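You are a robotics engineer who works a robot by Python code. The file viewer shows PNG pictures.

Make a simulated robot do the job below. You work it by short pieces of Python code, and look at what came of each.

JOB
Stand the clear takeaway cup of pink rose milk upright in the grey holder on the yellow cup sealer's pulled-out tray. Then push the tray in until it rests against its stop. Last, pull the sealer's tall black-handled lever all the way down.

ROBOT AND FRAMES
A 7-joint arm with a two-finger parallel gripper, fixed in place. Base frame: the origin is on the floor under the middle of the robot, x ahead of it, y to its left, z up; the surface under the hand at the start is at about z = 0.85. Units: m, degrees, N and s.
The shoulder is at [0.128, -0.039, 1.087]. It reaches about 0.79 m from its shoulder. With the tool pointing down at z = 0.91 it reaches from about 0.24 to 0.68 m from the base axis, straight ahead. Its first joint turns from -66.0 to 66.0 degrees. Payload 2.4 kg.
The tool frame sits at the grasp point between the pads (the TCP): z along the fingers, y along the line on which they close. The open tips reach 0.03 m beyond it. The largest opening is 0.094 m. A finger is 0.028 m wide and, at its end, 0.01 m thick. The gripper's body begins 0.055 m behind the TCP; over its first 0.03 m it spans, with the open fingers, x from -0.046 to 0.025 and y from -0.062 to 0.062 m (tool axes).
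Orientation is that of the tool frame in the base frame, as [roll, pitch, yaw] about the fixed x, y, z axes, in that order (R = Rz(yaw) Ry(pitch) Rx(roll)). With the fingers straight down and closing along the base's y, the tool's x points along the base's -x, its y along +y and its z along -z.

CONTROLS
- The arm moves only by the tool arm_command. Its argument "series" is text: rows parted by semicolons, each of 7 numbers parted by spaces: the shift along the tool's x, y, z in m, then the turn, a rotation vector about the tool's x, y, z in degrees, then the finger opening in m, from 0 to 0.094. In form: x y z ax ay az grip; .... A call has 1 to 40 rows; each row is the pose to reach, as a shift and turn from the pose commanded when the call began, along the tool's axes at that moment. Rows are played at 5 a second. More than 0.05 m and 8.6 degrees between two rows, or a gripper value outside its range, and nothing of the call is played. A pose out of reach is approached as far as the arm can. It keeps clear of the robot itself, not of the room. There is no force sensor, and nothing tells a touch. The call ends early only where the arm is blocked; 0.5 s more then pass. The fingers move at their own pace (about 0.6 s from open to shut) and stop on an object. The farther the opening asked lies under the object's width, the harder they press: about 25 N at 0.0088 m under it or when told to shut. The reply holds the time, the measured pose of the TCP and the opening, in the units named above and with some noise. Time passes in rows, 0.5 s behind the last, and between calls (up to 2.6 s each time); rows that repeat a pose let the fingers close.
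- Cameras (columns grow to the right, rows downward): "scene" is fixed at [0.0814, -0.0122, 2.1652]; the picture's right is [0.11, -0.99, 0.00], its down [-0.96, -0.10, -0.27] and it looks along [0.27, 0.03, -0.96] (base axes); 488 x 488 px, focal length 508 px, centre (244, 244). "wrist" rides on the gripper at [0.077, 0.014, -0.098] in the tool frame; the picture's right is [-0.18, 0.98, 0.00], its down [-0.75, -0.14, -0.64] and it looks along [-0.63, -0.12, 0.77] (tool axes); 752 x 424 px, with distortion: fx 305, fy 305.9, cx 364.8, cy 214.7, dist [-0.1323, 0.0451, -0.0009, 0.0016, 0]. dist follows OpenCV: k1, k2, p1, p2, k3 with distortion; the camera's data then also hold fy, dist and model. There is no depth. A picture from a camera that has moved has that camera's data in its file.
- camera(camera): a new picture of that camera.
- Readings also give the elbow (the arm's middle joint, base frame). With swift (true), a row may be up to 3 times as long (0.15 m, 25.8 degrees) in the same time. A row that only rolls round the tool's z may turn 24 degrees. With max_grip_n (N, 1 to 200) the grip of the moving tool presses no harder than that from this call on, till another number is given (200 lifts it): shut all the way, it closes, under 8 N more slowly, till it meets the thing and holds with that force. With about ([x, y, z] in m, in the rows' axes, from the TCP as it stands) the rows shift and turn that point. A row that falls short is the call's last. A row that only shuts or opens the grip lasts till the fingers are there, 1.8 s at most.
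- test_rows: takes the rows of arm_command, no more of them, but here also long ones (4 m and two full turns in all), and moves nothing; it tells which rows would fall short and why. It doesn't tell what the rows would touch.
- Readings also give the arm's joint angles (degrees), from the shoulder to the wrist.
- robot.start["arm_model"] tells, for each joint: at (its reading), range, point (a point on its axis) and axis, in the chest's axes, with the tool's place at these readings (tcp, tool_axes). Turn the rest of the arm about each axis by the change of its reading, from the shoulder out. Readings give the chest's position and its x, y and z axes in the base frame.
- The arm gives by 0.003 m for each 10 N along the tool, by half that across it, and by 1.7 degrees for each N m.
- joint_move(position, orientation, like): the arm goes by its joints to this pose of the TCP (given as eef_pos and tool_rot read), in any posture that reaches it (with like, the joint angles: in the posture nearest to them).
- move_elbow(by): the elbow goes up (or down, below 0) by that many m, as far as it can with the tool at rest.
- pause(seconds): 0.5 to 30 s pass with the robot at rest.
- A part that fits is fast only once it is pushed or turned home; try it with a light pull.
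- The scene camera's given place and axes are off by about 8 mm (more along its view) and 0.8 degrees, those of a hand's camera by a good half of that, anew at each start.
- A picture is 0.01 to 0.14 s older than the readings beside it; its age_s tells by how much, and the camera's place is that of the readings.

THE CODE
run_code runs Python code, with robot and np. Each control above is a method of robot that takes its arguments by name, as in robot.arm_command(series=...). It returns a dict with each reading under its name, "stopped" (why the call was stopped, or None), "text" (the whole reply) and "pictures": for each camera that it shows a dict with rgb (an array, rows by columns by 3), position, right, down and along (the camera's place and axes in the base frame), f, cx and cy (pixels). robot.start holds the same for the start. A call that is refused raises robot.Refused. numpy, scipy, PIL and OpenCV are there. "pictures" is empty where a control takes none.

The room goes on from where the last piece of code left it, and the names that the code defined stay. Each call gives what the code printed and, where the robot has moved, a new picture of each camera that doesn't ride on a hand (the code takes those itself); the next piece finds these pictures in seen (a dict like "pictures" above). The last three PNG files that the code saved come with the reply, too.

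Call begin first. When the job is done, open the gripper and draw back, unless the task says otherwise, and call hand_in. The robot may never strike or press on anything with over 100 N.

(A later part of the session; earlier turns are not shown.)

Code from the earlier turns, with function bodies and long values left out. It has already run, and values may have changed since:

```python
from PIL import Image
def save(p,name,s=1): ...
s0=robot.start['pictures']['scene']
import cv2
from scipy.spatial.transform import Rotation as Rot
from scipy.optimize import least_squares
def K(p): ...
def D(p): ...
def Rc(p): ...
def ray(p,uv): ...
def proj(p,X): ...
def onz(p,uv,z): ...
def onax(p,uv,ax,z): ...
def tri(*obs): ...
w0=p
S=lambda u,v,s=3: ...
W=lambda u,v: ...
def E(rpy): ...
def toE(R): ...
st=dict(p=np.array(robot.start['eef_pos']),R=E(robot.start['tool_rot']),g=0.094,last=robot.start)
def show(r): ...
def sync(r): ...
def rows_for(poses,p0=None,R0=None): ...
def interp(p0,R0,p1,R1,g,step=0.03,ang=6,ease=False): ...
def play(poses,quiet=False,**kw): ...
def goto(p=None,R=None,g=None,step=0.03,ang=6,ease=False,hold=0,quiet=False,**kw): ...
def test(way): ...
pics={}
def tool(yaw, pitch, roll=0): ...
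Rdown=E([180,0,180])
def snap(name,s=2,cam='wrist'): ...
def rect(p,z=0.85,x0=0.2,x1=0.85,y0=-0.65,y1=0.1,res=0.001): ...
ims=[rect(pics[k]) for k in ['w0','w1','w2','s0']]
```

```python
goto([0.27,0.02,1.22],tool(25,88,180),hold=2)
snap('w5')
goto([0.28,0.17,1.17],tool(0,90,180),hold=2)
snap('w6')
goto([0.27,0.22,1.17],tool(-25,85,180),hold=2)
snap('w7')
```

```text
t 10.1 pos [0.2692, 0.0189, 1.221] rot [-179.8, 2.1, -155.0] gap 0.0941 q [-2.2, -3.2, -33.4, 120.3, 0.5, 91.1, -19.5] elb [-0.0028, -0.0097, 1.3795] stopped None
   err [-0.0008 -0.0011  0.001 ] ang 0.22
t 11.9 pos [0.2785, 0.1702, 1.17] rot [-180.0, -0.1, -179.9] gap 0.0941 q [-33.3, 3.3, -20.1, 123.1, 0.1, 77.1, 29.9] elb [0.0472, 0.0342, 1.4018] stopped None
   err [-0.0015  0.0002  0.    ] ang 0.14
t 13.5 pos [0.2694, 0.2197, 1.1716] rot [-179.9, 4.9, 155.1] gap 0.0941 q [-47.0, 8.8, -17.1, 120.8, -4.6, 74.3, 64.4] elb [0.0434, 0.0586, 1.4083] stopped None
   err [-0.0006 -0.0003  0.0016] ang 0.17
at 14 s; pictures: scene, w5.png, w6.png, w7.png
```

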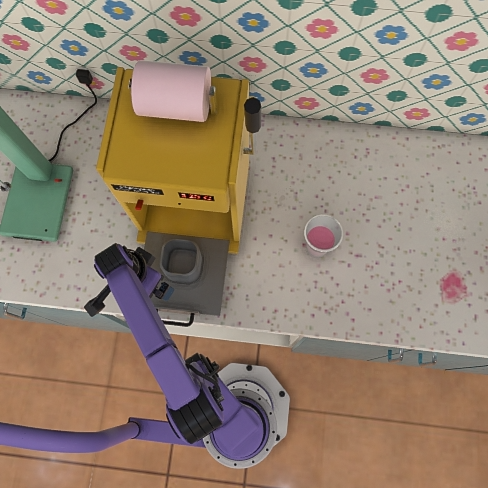

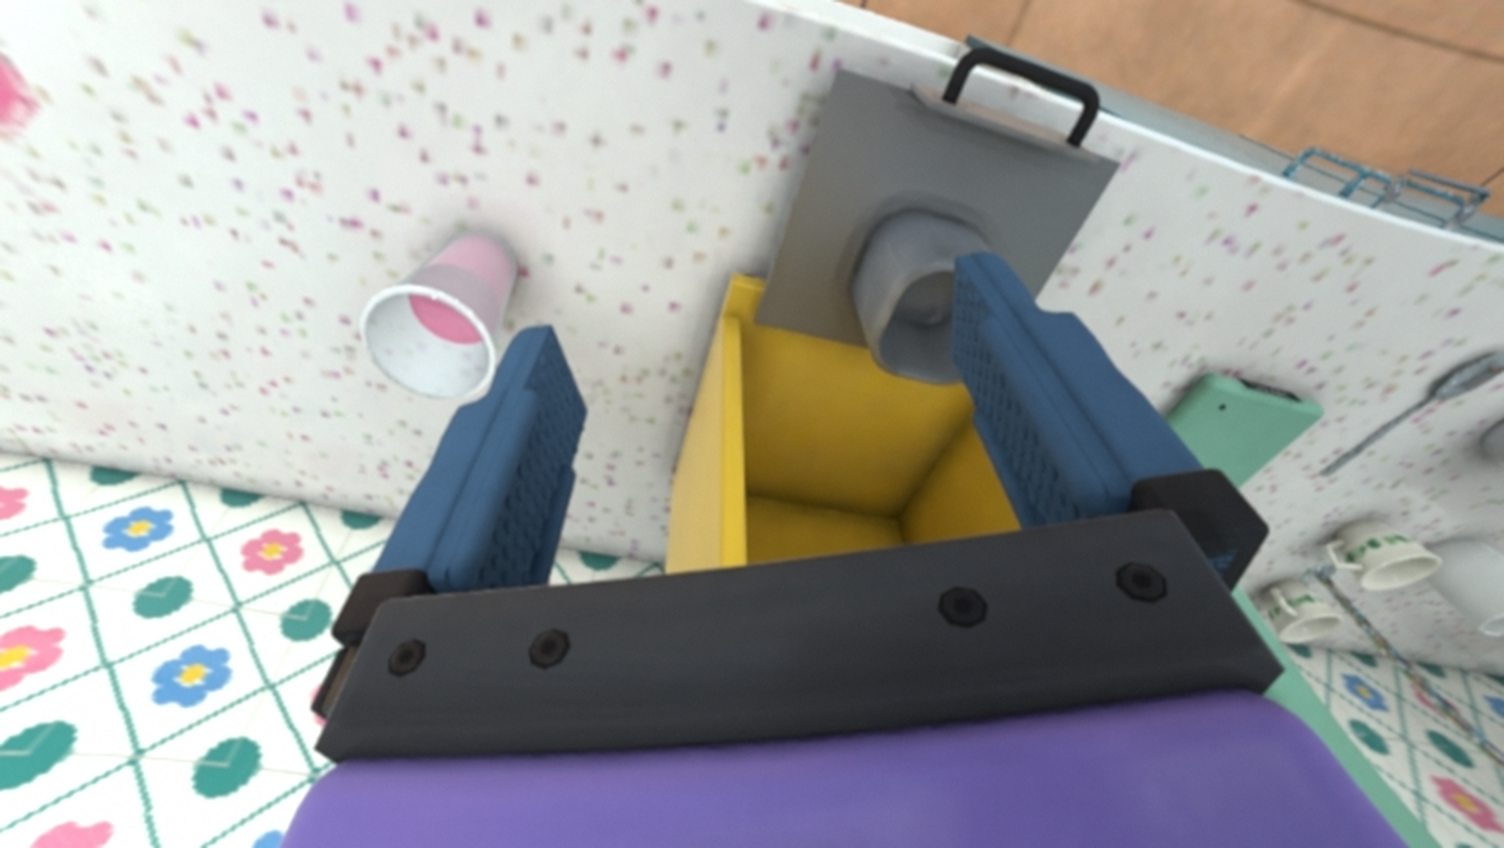

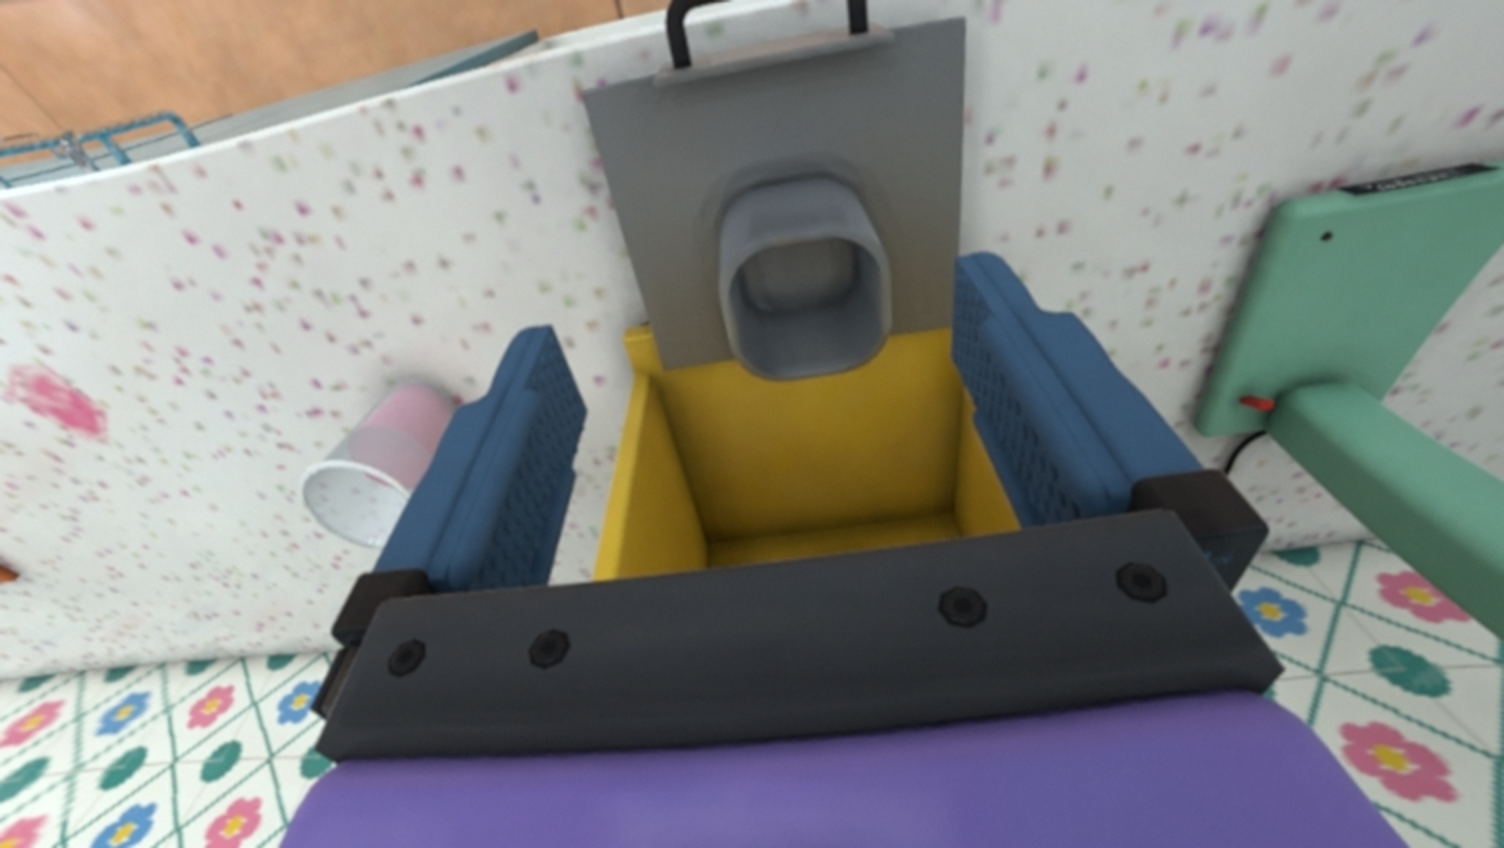

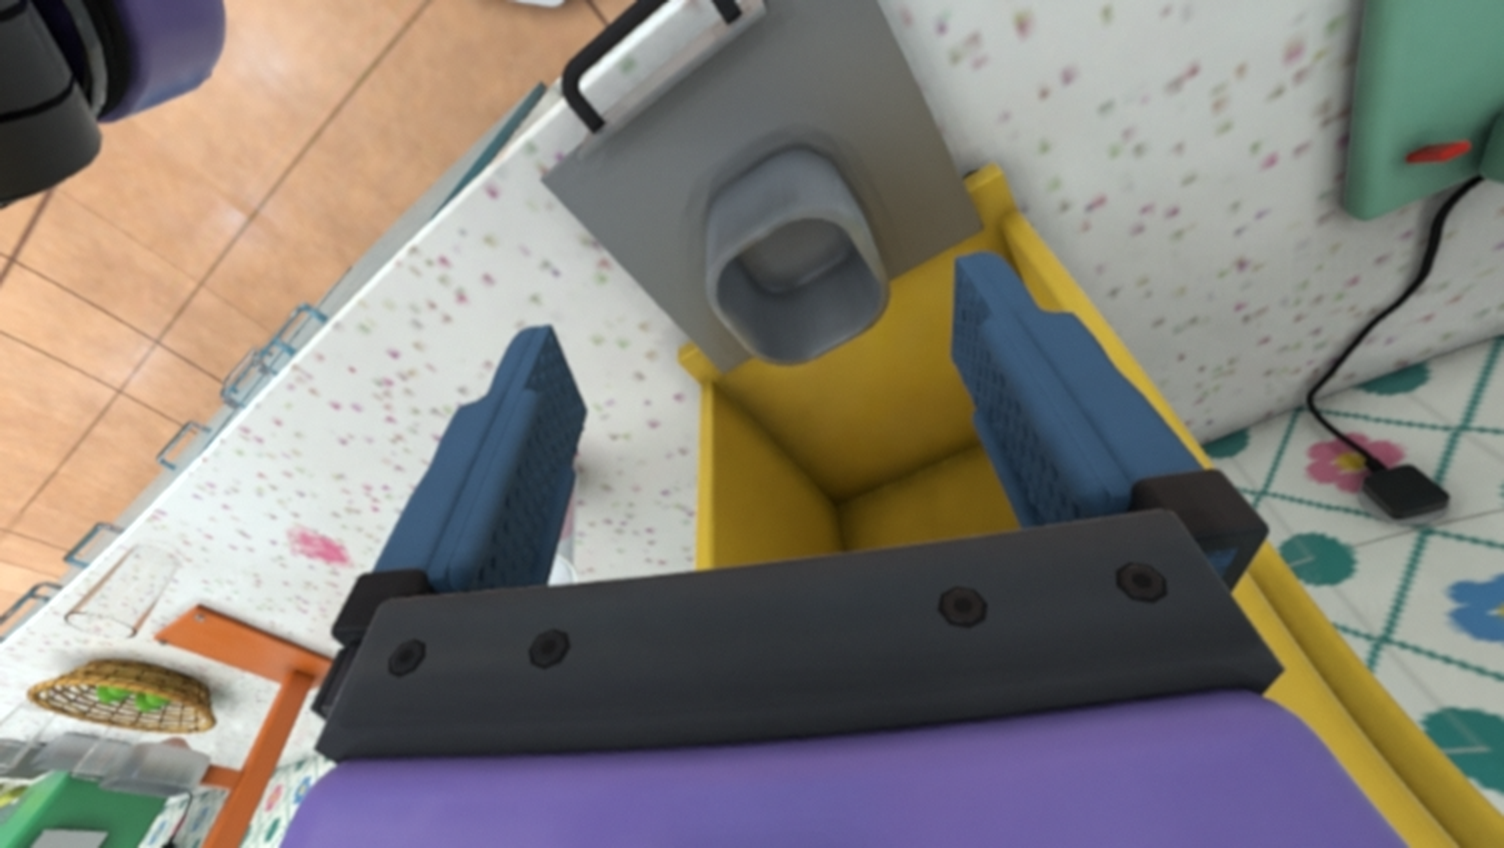

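```python
pics['s7']=seen['scene']
X0,X1,Y0,Y1,RES=0.22,0.85,-0.65,0.65,0.001
# gripper mask in wrist image
gm=np.full((424,752),255,np.uint8)
poly=np.array([(270,848),(310,690),(330,590),(380,540),(445,400),(510,315),(560,315),(600,410),(565,570),(1005,515),(940,360),(945,245),(1010,240),(1090,310),(1210,455),(1280,520),(1300,700),(1430,848)])/2
cv2.fillPoly(gm,[poly.astype(np.int32)],0)
def prep(p,wr=True):
    im=rect(p,0.85,X0,X1,Y0,Y1,RES).astype('f4')
    q=dict(p);q['rgb']=gm if wr else np.full((488,488),255,np.uint8)
    m=rect(q,0.85,X0,X1,Y0,Y1,RES)>250
    bl=cv2.GaussianBlur(im,(0,0),5)
    ok=m&(bl.max(2)-bl.min(2)<28)&(bl.min(2)>125)
    g=im[...,1]; g=cv2.GaussianBlur(g,(0,0),1.5)-cv2.GaussianBlur(g,(0,0),7)
    ok=cv2.erode(ok.astype('u1'),np.ones((45,45),'u1'))>0
    return g,ok
names=['w0','w1','w2','w3','w4','w5','w6','w7']
PP={k:prep(pics[k]) for k in names}; PP['s7']=prep(pics['s7'],False)
def match(a,b,sr=12,h=18):
    ga,oa=PP[a];gb,ob=PP[b];out=[]
    for i in range(50,ga.shape[0]-50,24):
        for j in range(60,ga.shape[1]-60,24):
            if not(oa[i,j] and ob[i,j]):continue
            t=ga[i-h:i+h+1,j-h:j+h+1]
            if t.std()<2.5 or min(i,j)<h+sr or i+h+sr>=ga.shape[0]:continue
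            c=cv2.matchTemplate(gb[i-h-sr:i+h+sr+1,j-h-sr:j+h+sr+1],t,cv2.TM_CCOEFF_NORMED)
            u,v=np.unravel_index(c.argmax(),c.shape)
            if c[u,v]<0.8 or not(0<u<2*sr and 0<v<2*sr):continue
            du=.5*(c[u-1,v]-c[u+1,v])/(c[u-1,v]-2*c[u,v]+c[u+1,v]);dv=.5*(c[u,v-1]-c[u,v+1])/(c[u,v-1]-2*c[u,v]+c[u,v+1])
            Pa=[X1-i*RES,Y1-j*RES,.85];Pb=[X1-(i+u+du-sr)*RES,Y1-(j+v+dv-sr)*RES,.85]
            out.append((Pa,Pb))
    return np.array(out)
M={}
alln=names+['s7']
for i,a in enumerate(alln):
    for b in alln[i+1:]:
        m=match(a,b,32 if b[0]=='s' else 14)
        if len(m)>3:
            M[a,b]=m; d=m[:,1]-m[:,0]; print(a,b,len(m),np.median(d,0)[:2],d.std(0)[:2])
```

```text
w0 w1 205 [ 0.0006 -0.0031] [0.0006 0.0003]
w0 w2 117 [-0.0021 -0.0044] [0.0005 0.0005]
w0 w3 52 [-0.0022 -0.0032] [0.0004 0.0003]
w0 w4 91 [-0.004  -0.0042] [0.0003 0.0003]
w0 w5 170 [-0.0019 -0.0015] [0.0006 0.0002]
w0 w6 150 [ 0.0013 -0.0013] [0.0002 0.0002]
w0 w7 54 [0.0024 0.0002] [0.0006 0.0013]
w0 s7 195 [ 0.0001 -0.0256] [0.0031 0.0062]
w1 w2 135 [-0.0026 -0.0015] [0.0009 0.0003]
w1 w3 27 [-0.002   0.0001] [0.0003 0.0003]
w1 w4 90 [-0.0039 -0.0011] [0.0005 0.0003]
w1 w5 169 [-0.0026  0.0015] [0.0003 0.0005]
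w1 w6 114 [0.0007 0.0015] [0.0001 0.0003]
w1 w7 47 [0.0018 0.0031] [0.0005 0.0013]
w1 s7 229 [-0.0004 -0.0224] [0.0024 0.0033]
w2 w3 18 [-0.0002  0.0016] [0.0002 0.0002]
w2 w4 56 [-0.002   0.0004] [0.0003 0.0002]
w2 w5 208 [-0.0006  0.0034] [0.001 0.001]
w2 w6 113 [0.0036 0.0027] [0.0009 0.001 ]
w2 w7 22 [0.0059 0.0025] [0.0003 0.0003]
w2 s7 197 [ 0.003  -0.0213] [0.0013 0.0023]
w3 w4 73 [-0.0018 -0.0012] [0.0008 0.0006]
w3 w5 36 [ 0.0013 -0.    ] [0.0015 0.001 ]
w3 w6 9 [0.006  0.0011] [0.0001 0.0009]
w3 s7 29 [ 0.0055 -0.0185] [0.0003 0.0017]
w4 w5 82 [0.0015 0.0023] [0.0007 0.0008]
w4 w6 14 [0.0063 0.003 ] [0.0002 0.0005]
w4 w7 8 [0.0076 0.002 ] [0.0005 0.0004]
w4 s7 86 [ 0.0064 -0.0206] [0.0031 0.0055]
w5 w6 204 [0.0033 0.0002] [0.0015 0.0014]
w5 w7 35 [0.0054 0.0001] [0.0008 0.0008]
w5 s7 268 [ 0.003  -0.0243] [0.003  0.0053]
w6 w7 64 [0.0015 0.0006] [0.0006 0.0008]
w6 s7 208 [-0.002 -0.023] [0.0031 0.0061]
w7 s7 94 [-0.0046 -0.0225] [0.003  0.0062]
at 14 s; pictures: none, as the robot has not moved
```

```python
def und(p,uv):
    n=cv2.undistortPointsIter(np.array(uv,float).reshape(-1,1,2),K(p),D(p),None,None,(3,100,1e-9))[:,0]
    return np.c_[n,np.ones(len(n))]
OB={k:(und(pics[k[0]],proj(pics[k[0]],m[:,0])),und(pics[k[1]],proj(pics[k[1]],m[:,1]))) for k,m in M.items()}
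def pose(k,x):
    p=pics[k];R=Rc(p);o=np.array(p['position'])
    if k[0]=='s': return o+x[7:10],R@Rot.from_rotvec(x[10:13]).as_matrix()
    i=13+6*names.index(k)
    return o+R@x[1:4]+x[i:i+3],R@Rot.from_rotvec(x[4:7]+x[i+3:i+6]).as_matrix()
def res(x):
    out=[];z=0.85+x[0]
    for (a,b),(na,nb) in OB.items():
        P=[]
        for k,n in((a,na),(b,nb)):
            o,R=pose(k,x);d=n@R.T;P.append(o+d*((z-o[2])/d[:,2:]))
        out.append(((P[0]-P[1])[:,:2]/0.0006).ravel())
    sg=np.r_[0.01,[0.003]*3,[np.radians(.35)]*3,[0.008]*3,[np.radians(.7)]*3,np.tile([0.0008]*3+[np.radians(.08)]*3,len(names))]
    return np.r_[np.concatenate(out),x/sg]
x=np.zeros(13+6*len(names))
def lossfit(x):
    for it in range(4):
        r=res(x);n=len(r)-len(x);w=np.ones(len(r))
        if it>0:w[:n]=1/np.sqrt(1+r[:n]**2)
        x=least_squares(lambda y:res(y)*w,x,x_scale=0.001).x
    return x
xb=lossfit(x);r=res(xb)
print('z',0.85+xb[0],'wrist',xb[1:4],np.degrees(xb[4:7]),'scene',xb[7:10],np.degrees(xb[10:13]),np.median(abs(r[:-len(x)]))*0.6)
print(xb[13:].reshape(-1,6)*[1e3,1e3,1e3,57.3,57.3,57.3])
def cor(k):
    p=dict(pics[k]) if isinstance(k,str) else dict(k)
    if isinstance(k,str) and k in names: o,R=pose(k,xb)
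    elif 'dist' in p: R=Rc(p);o=p['position']+R@xb[1:4];R=R@Rot.from_rotvec(xb[4:7]).as_matrix()
    else: o=p['position']+xb[7:10];R=Rc(p)@Rot.from_rotvec(xb[10:13]).as_matrix()
    p['position']=o;p['right'],p['down'],p['along']=R.T;return p
C={k:cor(k) for k in pics}
print('tray FR',tri((C['w5'],W(837,70)),(C['w6'],W(585,91)),(C['w7'],W(542,181)),(C['s0'],S(658,945))))
print('tray FL',tri((C['w5'],W(1119,163)),(C['w6'],W(966,17)),(C['s0'],S(403,917))))
print('tray BR',tri((C['w5'],W(755,322)),(C['w6'],W(664,370)),(C['w7'],W(724,374)),(C['w4'],W(771,150)),(C['w1'],W(1107,134)),(C['s0'],S(687,720))))
print('tray BL',tri((C['w7'],W(983,229)),(C['s0'],S(441,697))))
print('handle root R',tri((C['w5'],W(949,101)),(C['w6'],W(682,67)),(C['w7'],W(597,129)),(C['w4'],W(1061,44))))
print('handle root L',tri((C['w5'],W(1073,144)),(C['w6'],W(858,31)),(C['w7'],W(733,18)),(C['w4'],W(1109,116))))
print('handle corner R',tri((C['w5'],W(972,57)),(C['w7'],W(572,80)),(C['w4'],W(1108,20))))
print('side wall front-bottom',tri((C['w5'],W(724,316)),(C['w6'],W(637,376)),(C['w4'],W(742,138)),(C['w1'],W(1074,143)),(C['w3'],W(826,14))))
print('side wall front-top',tri((C['w3'],W(919,512)),(C['s0'],S(706,549))))
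print('side wall back-top',tri((C['w3'],W(665,542)),(C['s0'],S(747,241))))
print('lever pivot end',tri((C['w3'],W(757,439)),(C['s0'],S(765,461))))
print('head bottom FR',tri((C['w3'],W(920,334)),(C['w4'],W(824,456)),(C['w0'],W(1015,217)),(C['s0'],S(682,636))))
```

```text
z 0.8510163884597292 wrist [-0.0053 -0.0006  0.0002] [-0.2097  0.0336 -0.0869] scene [ 0.0053 -0.0007 -0.0098] [-0.0017 -0.6569 -0.2036] 0.11235500980991132
[[ 1.0069 -0.7192  0.3986  0.0187 -0.0522 -0.0085]
 [-0.7222  1.3077  0.2755 -0.092   0.0542  0.0251]
 [-0.4946 -0.0736  0.111   0.038   0.0455  0.0444]
 [-0.4137 -0.0913 -0.5624  0.0509 -0.013  -0.0051]
 [ 1.0296  0.4739 -0.1462 -0.0081  0.0241  0.0023]
 [ 0.2583  0.024   0.5735 -0.0307 -0.0648  0.0326]
 [-0.2318 -0.6053  0.0173  0.0435  0.0062  0.0026]
 [-0.4851 -0.3092 -0.5758 -0.0313  0.0018 -0.0979]]
tray FR (array([0.2524, 0.082 , 0.8845]), array([0.0006, 0.0017, 0.0012, 0.0003]))
tray FL (array([0.2515, 0.299 , 0.8844]), array([0.0002, 0.0009, 0.0008]))
tray BR (array([0.4478, 0.0822, 0.8869]), array([0.0003, 0.0005, 0.001 , 0.0025, 0.0007, 0.0011]))
tray BL (array([0.4447, 0.2975, 0.8912]), array([0.0005, 0.0005]))
handle root R (array([0.2446, 0.1448, 0.9226]), array([0.0004, 0.0007, 0.0005, 0.0012]))
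handle root L (array([0.2443, 0.2344, 0.922 ]), array([0.0006, 0.0002, 0.0003, 0.001 ]))
handle corner R (array([0.2178, 0.1499, 0.9222]), array([0.0024, 0.0014, 0.0022]))
side wall front-bottom (array([0.4525, 0.058 , 0.8821]), array([0.0016, 0.0008, 0.0008, 0.0006, 0.0003]))
side wall front-top (array([0.4512, 0.0552, 1.27  ]), array([0.0003, 0.0003]))
side wall back-top (array([0.6741, 0.0548, 1.2679]), array([0.0006, 0.0006]))
lever pivot end (array([0.5474, 0.0275, 1.2052]), array([0.0007, 0.0007]))
head bottom FR (array([0.4342, 0.074 , 1.1523]), array([0.002 , 0.0002, 0.002 , 0.0012]))
at 14 s; pictures: none, as the robot has not moved
```

```python
from scipy.ndimage import map_coordinates
from scipy.optimize import minimize
th=np.linspace(0,2*np.pi,120,endpoint=False)
def circ(c,r): return np.c_[c[0]+r*np.cos(th),c[1]+r*np.sin(th),np.full(len(th),c[2])]
def sq(c,a,rc):
    P=[]
    for k in range(4):
        t=np.linspace(0,np.pi/2,12)+k*np.pi/2;s=np.array([[1,1],[-1,1],[-1,-1],[1,-1]][k])*(a-rc)
        P+=list(np.c_[c[0]+s[0]+rc*np.cos(t),c[1]+s[1]+rc*np.sin(t),np.full(12,c[2])])
    P=np.array(P+[P[0]]);return np.concatenate([np.linspace(P[i],P[i+1],1+int(np.linalg.norm(P[i+1]-P[i])/0.002),endpoint=False) for i in range(len(P)-1)])
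def crop(p,X,half,curves=(),size=500):
    c=proj(p,X)[0];s=size/(2*half)
    A=np.array([[s,0,size/2-s*c[0]],[0,s,size/2-s*c[1]]])
    im=cv2.warpAffine(p['rgb'],A,(size,size),flags=cv2.INTER_CUBIC)
    for i,cu in enumerate(curves):
        for u in proj(p,cu):
            v=A@[*u,1];cv2.circle(im,(int(round(v[0])),int(round(v[1]))),1,[(255,0,0),(0,200,0),(0,0,255),(0,0,0),(255,0,255),(0,255,255)][i%6],-1)
    return im
def grid(ims,name,n=3):
    while len(ims)%n: ims=ims+[np.zeros_like(ims[0])]
    Image.fromarray(np.vstack([np.hstack(ims[i:i+n]) for i in range(0,len(ims),n)])).save(name)
ks=['w0','w1','w2','w4','w5']
G={k:cv2.GaussianBlur(C[k]['rgb'][...,2].astype('f4'),(0,0),0.7) for k in ks}
def cost(x):
    return -sum(map_coordinates(G[k],proj(C[k],circ(x[:3],x[3])).T[::-1],order=1).mean() for k in ks)
c0=tri((C['w1'],W(838,240)),(C['w0'],W(582,222)),(C['w2'],W(712,349)),(C['w4'],W(453,91)))[0];print(c0)
x0=np.r_[c0,0.045]
o=minimize(cost,x0,method='Nelder-Mead',options=dict(initial_simplex=np.vstack([x0,x0+np.eye(4)*0.001]),xatol=1e-5));print(o.x)
cup=o.x
cv=[circ(cup[:3],cup[3])[::3],circ([*cup[:2],0.851],0.029)[::3],circ([*cup[:2],0.90],0.036)[::3]]
grid([crop(C[k],[*cup[:2],0.92],65,cv) for k in ['w0','w1','w2','w4','w5','w6']],'cup.png')
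hc=np.array([0.372,0.19,0.955])
cv=[sq(hc,0.043,0.025),sq([*hc[:2],0.886],0.043,0.025)]
grid([crop(C[k],[*hc[:2],0.92],70 if k[0]=='w' else 35,cv) for k in ['w3','w4','w5','w6','w7','s0']],'hold.png')
```

```text
[ 0.4668 -0.1508  0.9686]
[ 0.4671 -0.1507  0.975   0.0453]
at 14 s; pictures: cup.png, hold.png
```

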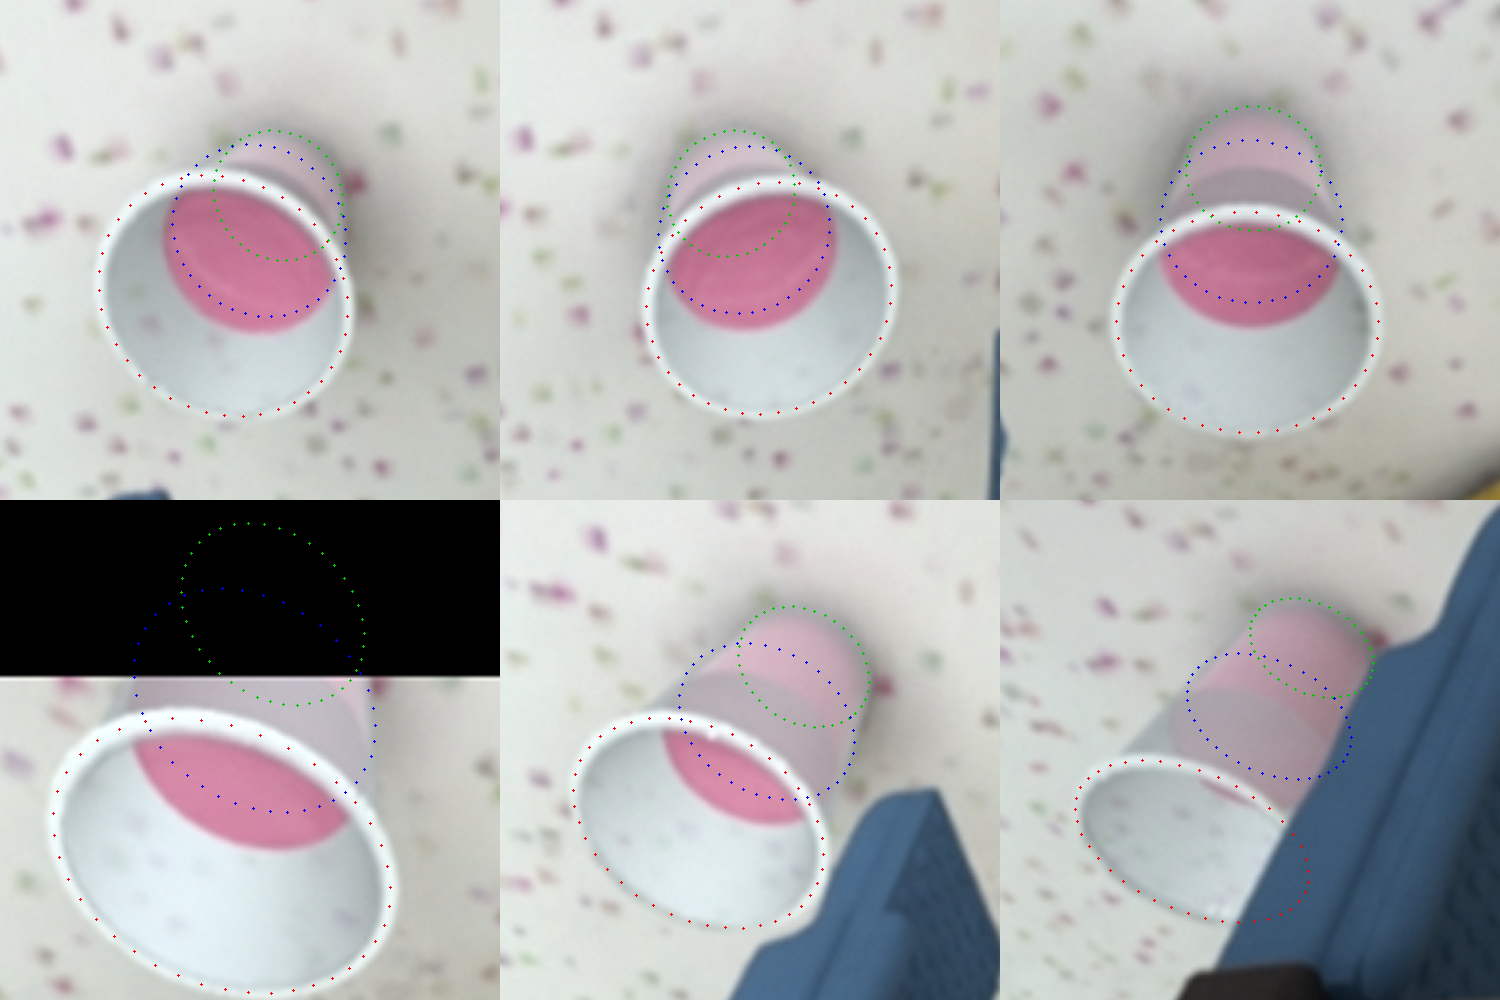

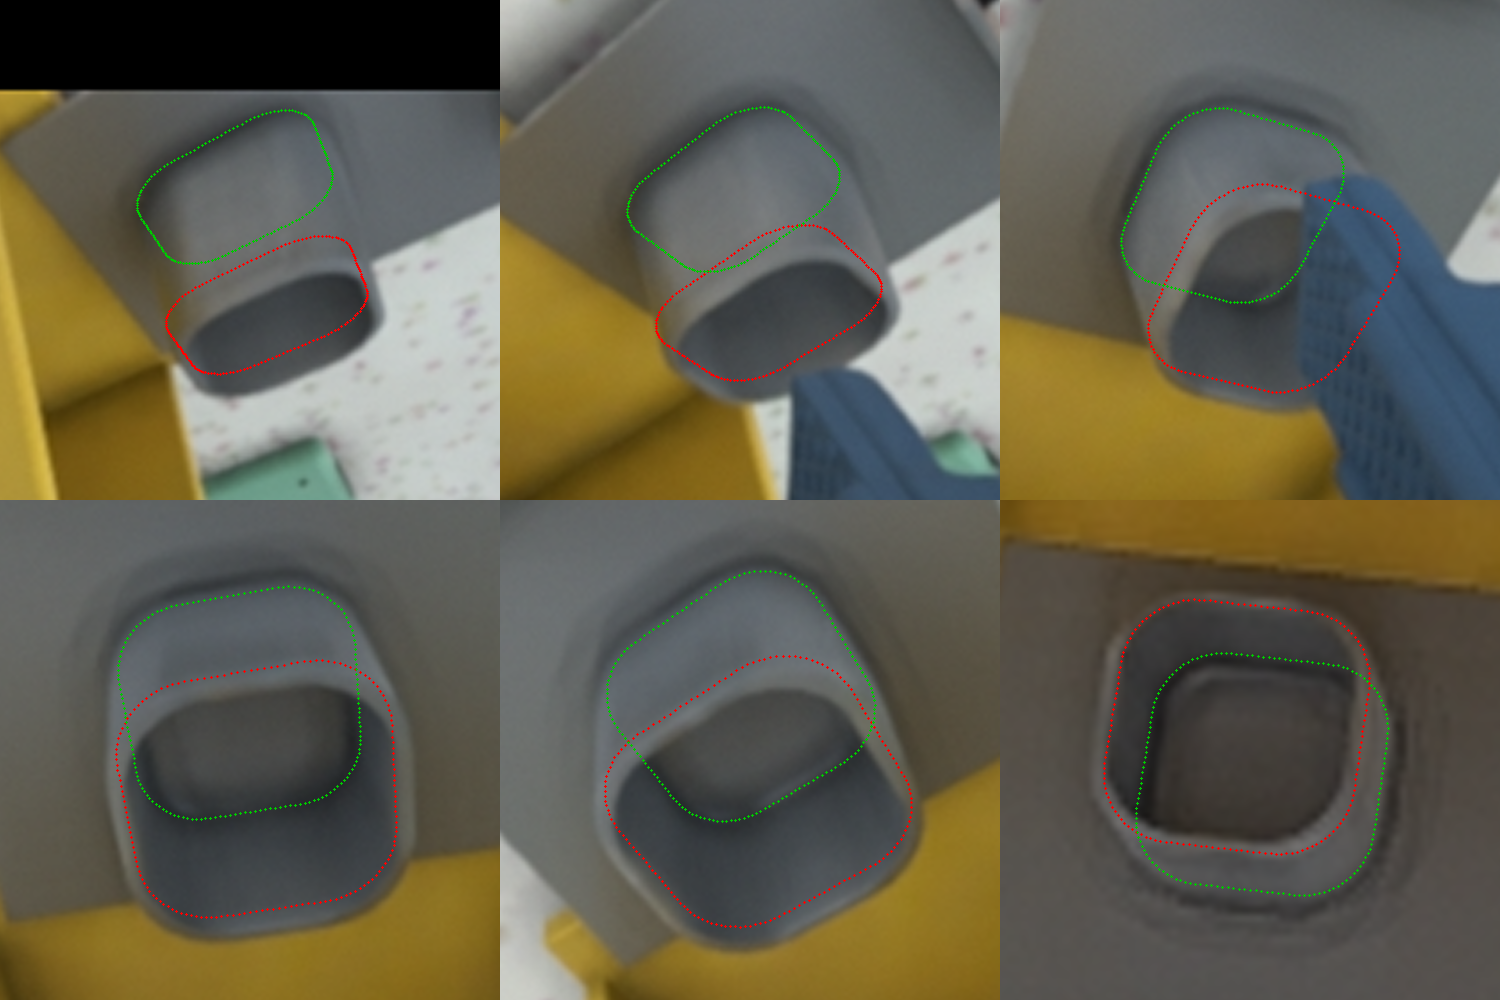

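```python
hc=np.array([0.372,0.190,0.966])
cv=[sq(hc,0.046,0.03)[::2],sq(hc,0.041,0.025)[::2],sq([*hc[:2],0.886],0.045,0.03)[::2]]
grid([crop(C[k],[*hc[:2],0.93],70 if k[0]=='w' else 35,cv) for k in ['w3','w4','w5','w6','w7','s0']],'hold.png')
am=robot.start['arm_model'];q0=np.array(am['at']);PT=np.array(am['point'])+[0,0,1.12];AX=np.array(am['axis']);AX/=np.linalg.norm(AX,axis=1)[:,None];RG=np.array(am['range'])
def fk(q,full=False):
    R=np.eye(3);t=np.zeros(3);pts=[]
    for i in range(7):
        pts.append(R@PT[i]+t)
        Ri=Rot.from_rotvec(AX[i]*np.radians(q[i]-q0[i])).as_matrix()
        t=t+R@(PT[i]-Ri@PT[i]);R=R@Ri
    p=R@(np.array(am['tcp'])+[0,0,1.12])+t;Rt=R@Rdown
    return (p,Rt,np.array(pts)) if full else (p,Rt)
def ik(p,R,qs,q1=None):
    def f(q):
        a,b=fk(q);return np.r_[(a-p)*1000,Rot.from_matrix(R.T@b).as_rotvec(degrees=True)*3,(q-qs)*0.002,[] if q1 is None else (q[0]-q1)*0.1]
    o=least_squares(f,np.clip(qs,RG[:,0]+.01,RG[:,1]-.01),bounds=(RG[:,0],RG[:,1]),max_nfev=60)
    return o.x,np.linalg.norm(o.fun[:6])
print(fk(st['last']['joint angles'])[0],st['last']['eef_pos'])
rng=np.random.default_rng(0)
def sols(p,R,n=8):
    out=[]
    for i in range(n):
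        q,e=ik(np.array(p),R,rng.uniform(RG[:,0],RG[:,1]))
        if e<1: out.append(q)
    return out
for nm,p,ys in [('cup',[0.467,-0.151,0.955],[-30,0,30,60,90]),('hold',[0.372,0.19,0.99],[30,50,70,90])]:
    for y in ys:
        for pit in [15,35]:
            ss=sols(p,tool(y,pit),6)
            print(nm,y,pit,[list(map(int,s)) for s in ss][:3])
```

```text
[0.2692 0.2185 1.1709] [0.2694, 0.2197, 1.1716]
cup -30 15 [[22, -21, 54, 146, -152, 94, 10], [45, -56, 53, 140, 39, -85, -171], [22, -21, 54, 146, -152, 94, 10]]
cup -30 35 [[39, -43, 36, 142, -145, 54, 0]]
cup 0 15 [[-9, 60, 52, 137, -48, -81, 171], [36, -13, 54, 146, -22, -94, 171], [-52, 105, 54, 116, -55, -69, -171]]
cup 0 35 [[-24, 73, 39, 131, -54, -48, -170], [-50, 99, 43, 116, 116, 43, 21]]
cup 30 15 [[21, 26, 52, 129, 102, 75, -1], [-43, 102, 59, 97, 84, 75, 23]]
cup 30 35 [[16, 28, 39, 130, -81, -52, -167], [-24, 79, 45, 112, -100, -56, -152], [34, 1, 38, 133, 108, 52, 9]]
cup 60 15 [[4, 47, 59, 99, -115, -83, -159], [-15, 71, 63, 87, 60, 88, 26], [4, 47, 59, 99, 64, 83, 20]]
cup 60 35 [[11, 34, 46, 108, 60, 64, 26], [63, -36, 46, 107, 75, 57, 30], [-1, 50, 48, 102, 56, 68, 28]]
cup 90 15 [[44, -10, 65, 80, -126, -94, -152], [24, 15, 65, 80, 48, 97, 25], [63, -34, 68, 74, -121, -94, -147]]
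cup 90 35 [[47, -17, 54, 89, 46, 77, 31], [-1, 45, 58, 80, 36, 87, 28], [7, 34, 56, 84, 38, 84, 28]]
hold 30 15 [[41, -101, 43, 143, -150, 81, 3]]
hold 30 35 [[43, -99, 28, 139, -149, 45, -6], [45, -101, 29, 138, -149, 44, -7], [48, -103, 29, 137, 30, -43, 171]]
hold 50 15 [[-59, 81, 44, 146, 110, 78, -10], [-63, 85, 44, 145, 110, 77, -8], [-59, 81, 44, 146, 110, 78, -10]]
hold 50 35 [[-63, 78, 27, 145, -69, -52, -171]]
hold 70 15 [[26, -46, 44, 146, -47, -81, 171], [-28, 43, 44, 146, -82, -76, 168], [-53, 76, 44, 136, 86, 74, 0]]
hold 70 35 [[36, -65, 28, 140, -46, -47, -170], [46, -77, 30, 135, -47, -44, -167], [-34, 45, 26, 146, 94, 54, 7]]
hold 90 15 [[47, -66, 46, 124, -73, -72, -170], [-19, 30, 44, 135, 79, 75, 0], [-32, 48, 44, 131, 73, 76, 3]]
hold 90 35 [[48, -72, 34, 123, -81, -48, -153], [34, -55, 32, 130, 98, 50, 20], [39, -61, 32, 128, 98, 49, 22]]
at 14 s; pictures: hold.png
```

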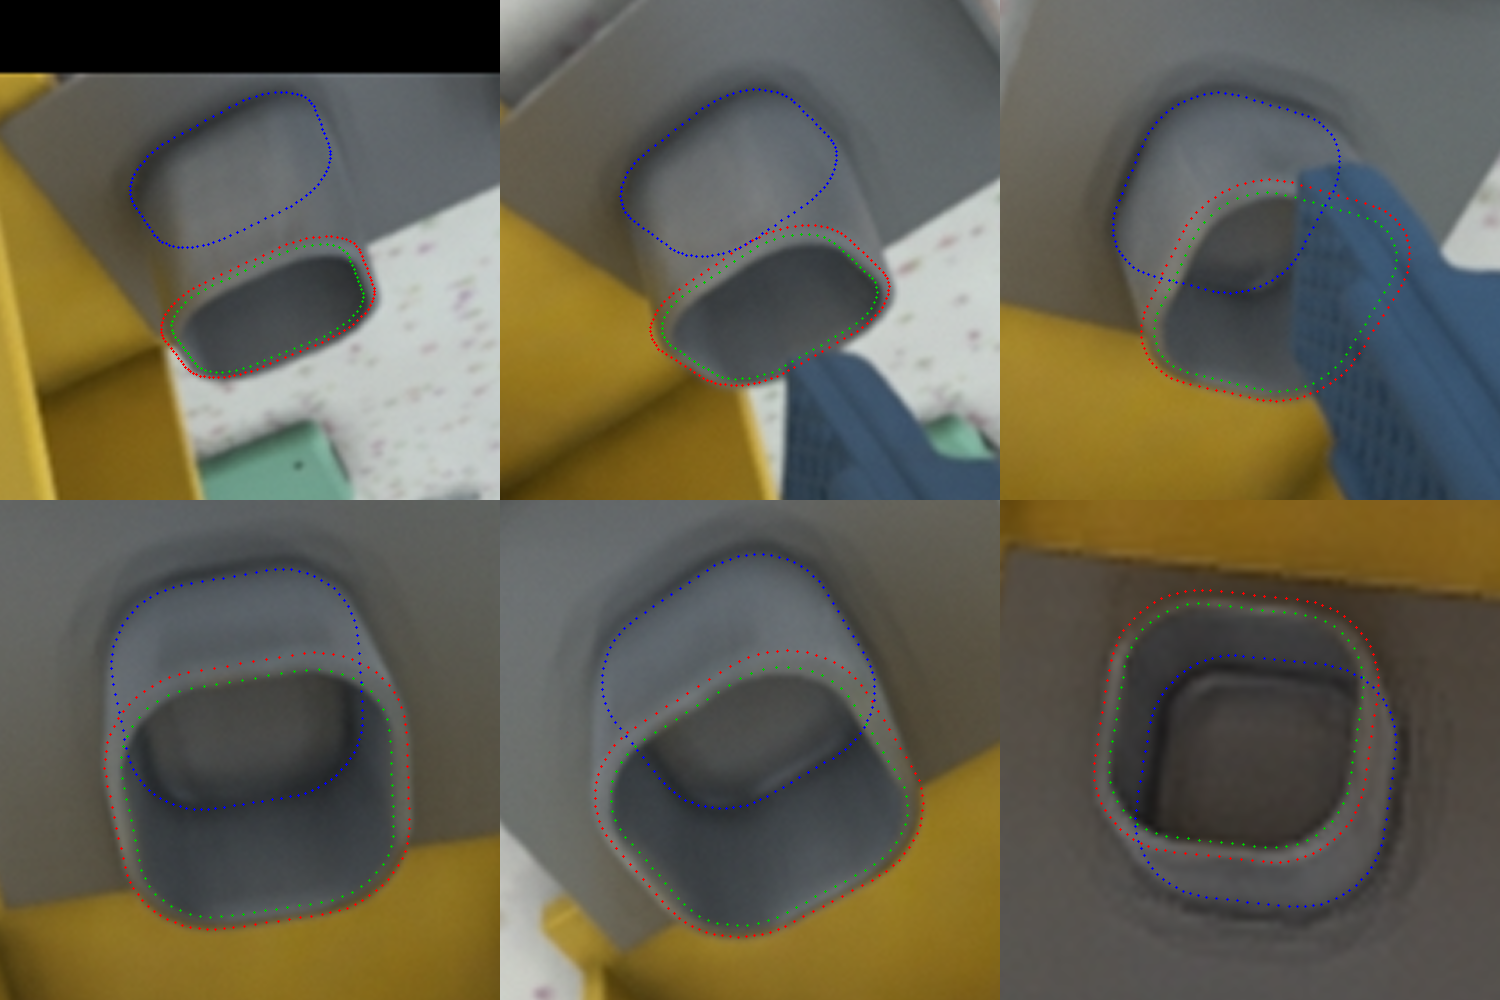

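```python
goto([0.29,0.13,1.28],tool(10,80,180))
goto([0.33,0.13,1.31],tool(28,66,180),hold=2)
p=snap('w8')
Image.fromarray(p['rgb'][::-1,::-1]).resize((1504,848),Image.LANCZOS).save('w8.png')
goto([0.33,-0.12,1.40],tool(28,66,180))
goto([0.42,-0.18,1.45],tool(55,58,180),hold=2)
snap('w9')
```

```text
t 15.1 pos [0.2878, 0.1303, 1.2802] rot [179.8, 10.1, -169.9] gap 0.0941 q [-26.0, 0.1, -27.0, 104.5, -2.5, 92.7, 15.3] elb [0.0234, 0.0133, 1.391] stopped None
   err [-0.0022  0.0003  0.0002] ang 0.26
t 16.4 pos [0.33, 0.1307, 1.31] rot [179.8, 23.9, -151.8] gap 0.0941 q [-16.6, -5.8, -27.3, 101.1, 2.6, 82.3, -5.7] elb [0.0264, -0.0034, 1.3919] stopped None
   err [0.     0.0007 0.    ] ang 0.35
t 18.7 pos [0.328, -0.1205, 1.4002] rot [179.7, 23.9, -151.9] gap 0.0941 q [33.7, -3.3, -13.0, 69.1, 21.7, 109.6, -48.6] elb [0.0759, -0.055, 1.4083] stopped None
   err [-0.002  -0.0005  0.0002] ang 0.37
t 20.0 pos [0.3748, -0.1502, 1.4248] rot [179.7, 28.0, -138.5] gap 0.0941 q [63.2, -42.3, 10.3, 38.1, 27.6, 115.2, -47.0] elb [0.1325, -0.1475, 1.4014] stopped None
   err [-0.0452  0.0298 -0.0252] ang 13.94
at 20 s; pictures: scene, w8.png, w9.png
```

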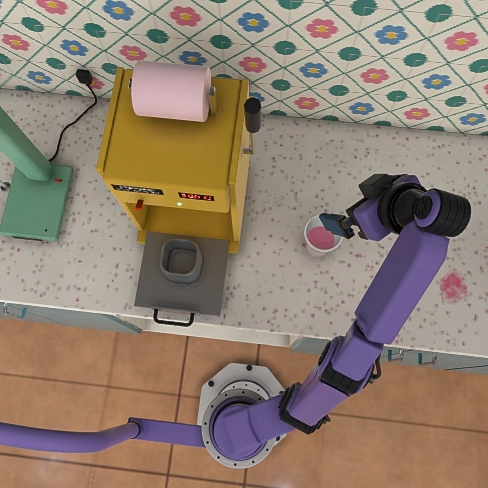

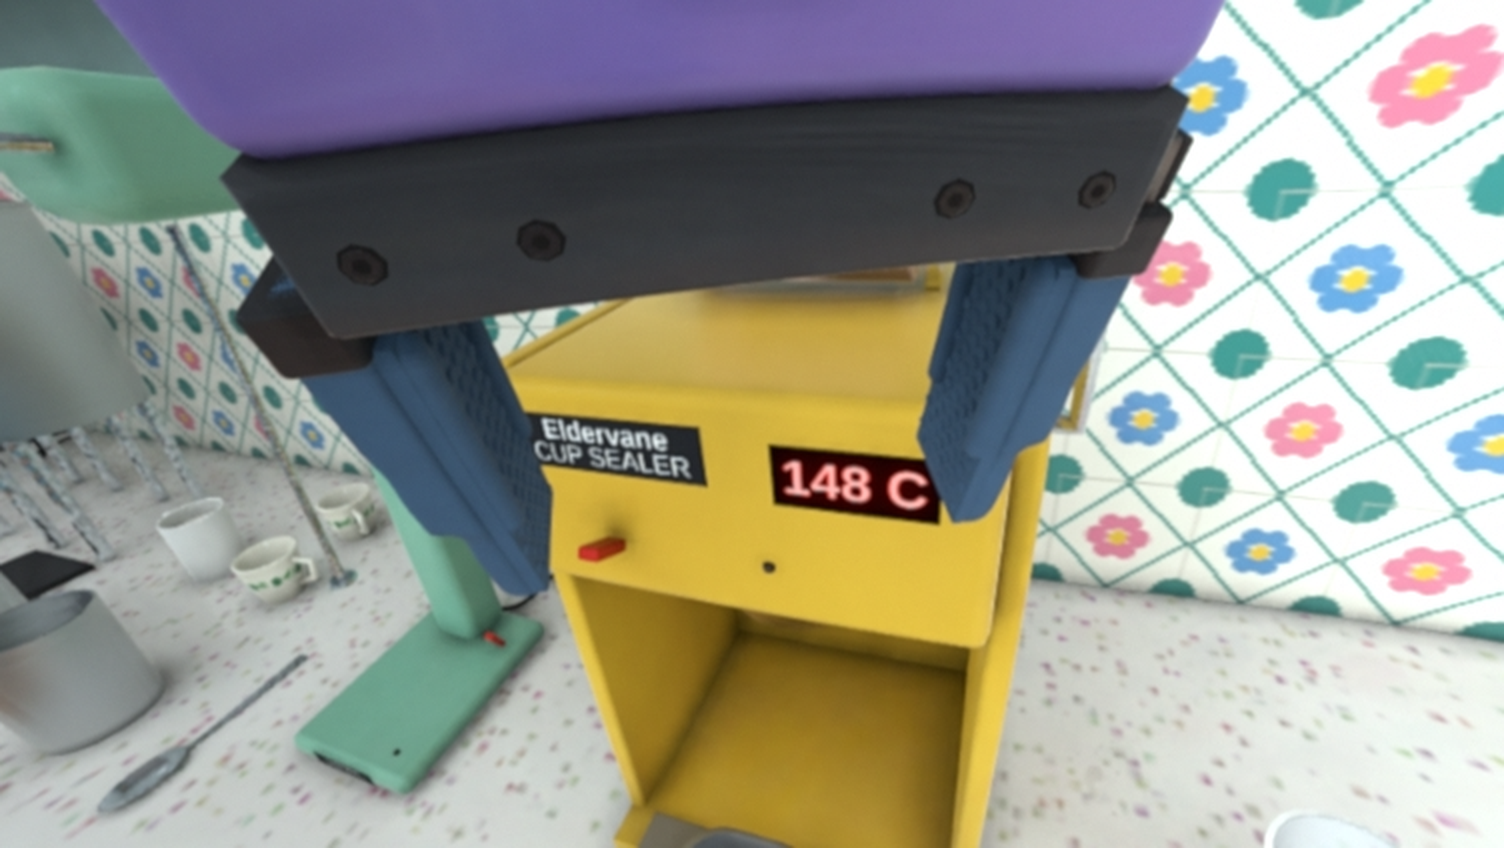

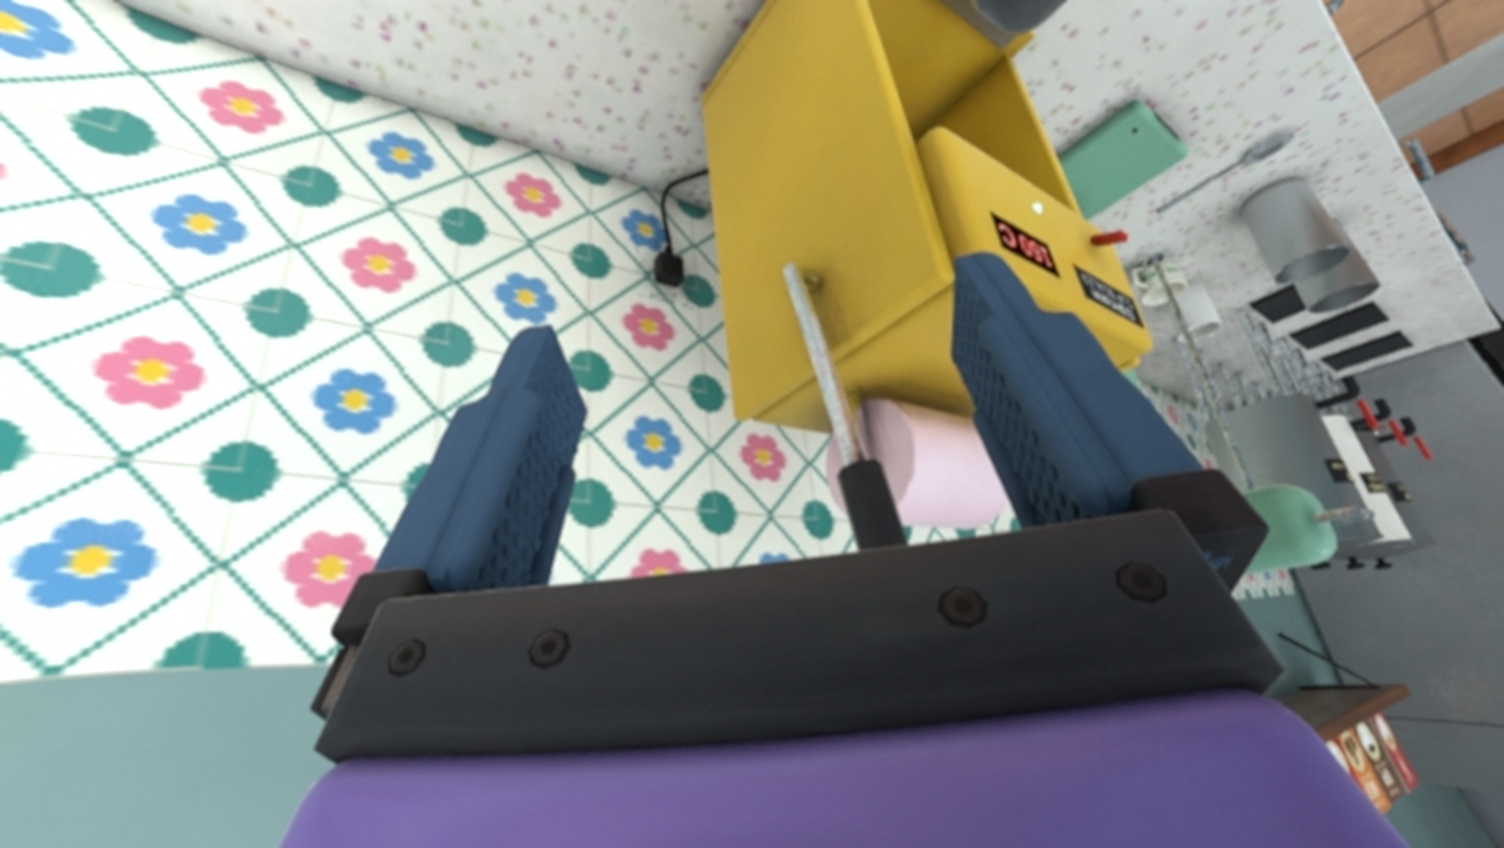

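```python
print(st['last']['text'])
r=robot.pause(seconds=0.5);show(r);sync(r)
def play(poses,quiet=False,**kw):
    for i in range(0,len(poses),40):
        ch=poses[i:i+40]
        r=robot.arm_command(series=rows_for(ch),**kw)
        st['last']=r
        st['p'],st['R'],st['g']=ch[-1][0].copy(),ch[-1][1].copy(),ch[-1][2]
        e=np.array(r['eef_pos'])-st['p']; ea=np.degrees(Rot.from_matrix(st['R'].T@E(r['tool_rot'])).magnitude())
        if r['stopped'] or np.linalg.norm(e)>0.012 or ea>4:
            print('SHORT/STOPPED',e,ea,r['text']); sync(r); raise RuntimeError('short')
    if not quiet: show(r); print('   err',e,'ang %.2f'%ea)
    return r
for k in ['w8','w9']: C[k]=cor(k)
print('lever end',tri((C['w9'],W(789,265)),(C['w3'],W(757,439)),(C['s0'],S(765,461))))
print('axle at wall',tri((C['w9'],W(814,281)),(C['w1'],W(1318,540)),(C['s0'],S(733,453))))
print('grip bottom',tri((C['w9'],W(859,468)),(C['s0'],S(759,380))))
print('grip top (y=.033)',onax(C['s0'],S(758,318),1,0.033), onax(C['s0'],S(758,318),0,0.53))
test([([0.40,-0.15,1.42],tool(55,45,180))])
goto([0.40,-0.15,1.42],tool(55,45,180),hold=2)
snap('w10')
```

```text
clock: 20.0
eef_pos: [0.3748, -0.1502, 1.4248]
tool_rot: [179.7, 28.0, -138.5]
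finger_gap: 0.0941
joint angles: [63.2, -42.3, 10.3, 38.1, 27.6, 115.2, -47.0]
elbow: [0.1325, -0.1475, 1.4014]
out of reach, approached as far as the arm can: row 3 (row 3: joint 1, 6 at its end (1 is at the shoulder); short by 0.011 m and 2.0 degrees)
joints allow a turn about the tool's z of: [220.0, -120.0]
chest position: [0.0008, -0.0002, 1.12]
chest axes: [[1.0, 0.0, 0.0], [0.0, 1.0, 0.0], [0.0, 0.0, 1.0]]
t 20.5 pos [0.3747, -0.15, 1.4249] rot [179.7, 28.0, -138.4] gap 0.0941 q [63.0, -42.1, 10.2, 38.3, 27.7, 115.2, -47.1] elb [0.1341, -0.147, 1.4013] stopped None
lever end (array([0.5476, 0.0272, 1.2052]), array([0.0007, 0.0004, 0.001 ]))
axle at wall (array([0.5473, 0.0492, 1.2127]), array([0.001 , 0.0007, 0.0007]))
grip bottom (array([0.5187, 0.0296, 1.3678]), array([0.0004, 0.0004]))
grip top (y=.033) [0.5405 0.033  1.3973] [0.53   0.0319 1.4149]
1 rows: every row is in reach
t 21.9 pos [0.399, -0.1507, 1.4191] rot [-180.0, 45.5, -124.9] gap 0.0941 q [59.1, -27.9, 8.8, 51.8, 48.2, 107.6, -65.8] elb [0.1274, -0.1547, 1.4079] stopped None
   err [-0.001  -0.0007 -0.0009] ang 0.51
at 22 s; pictures: scene, w10.png
```

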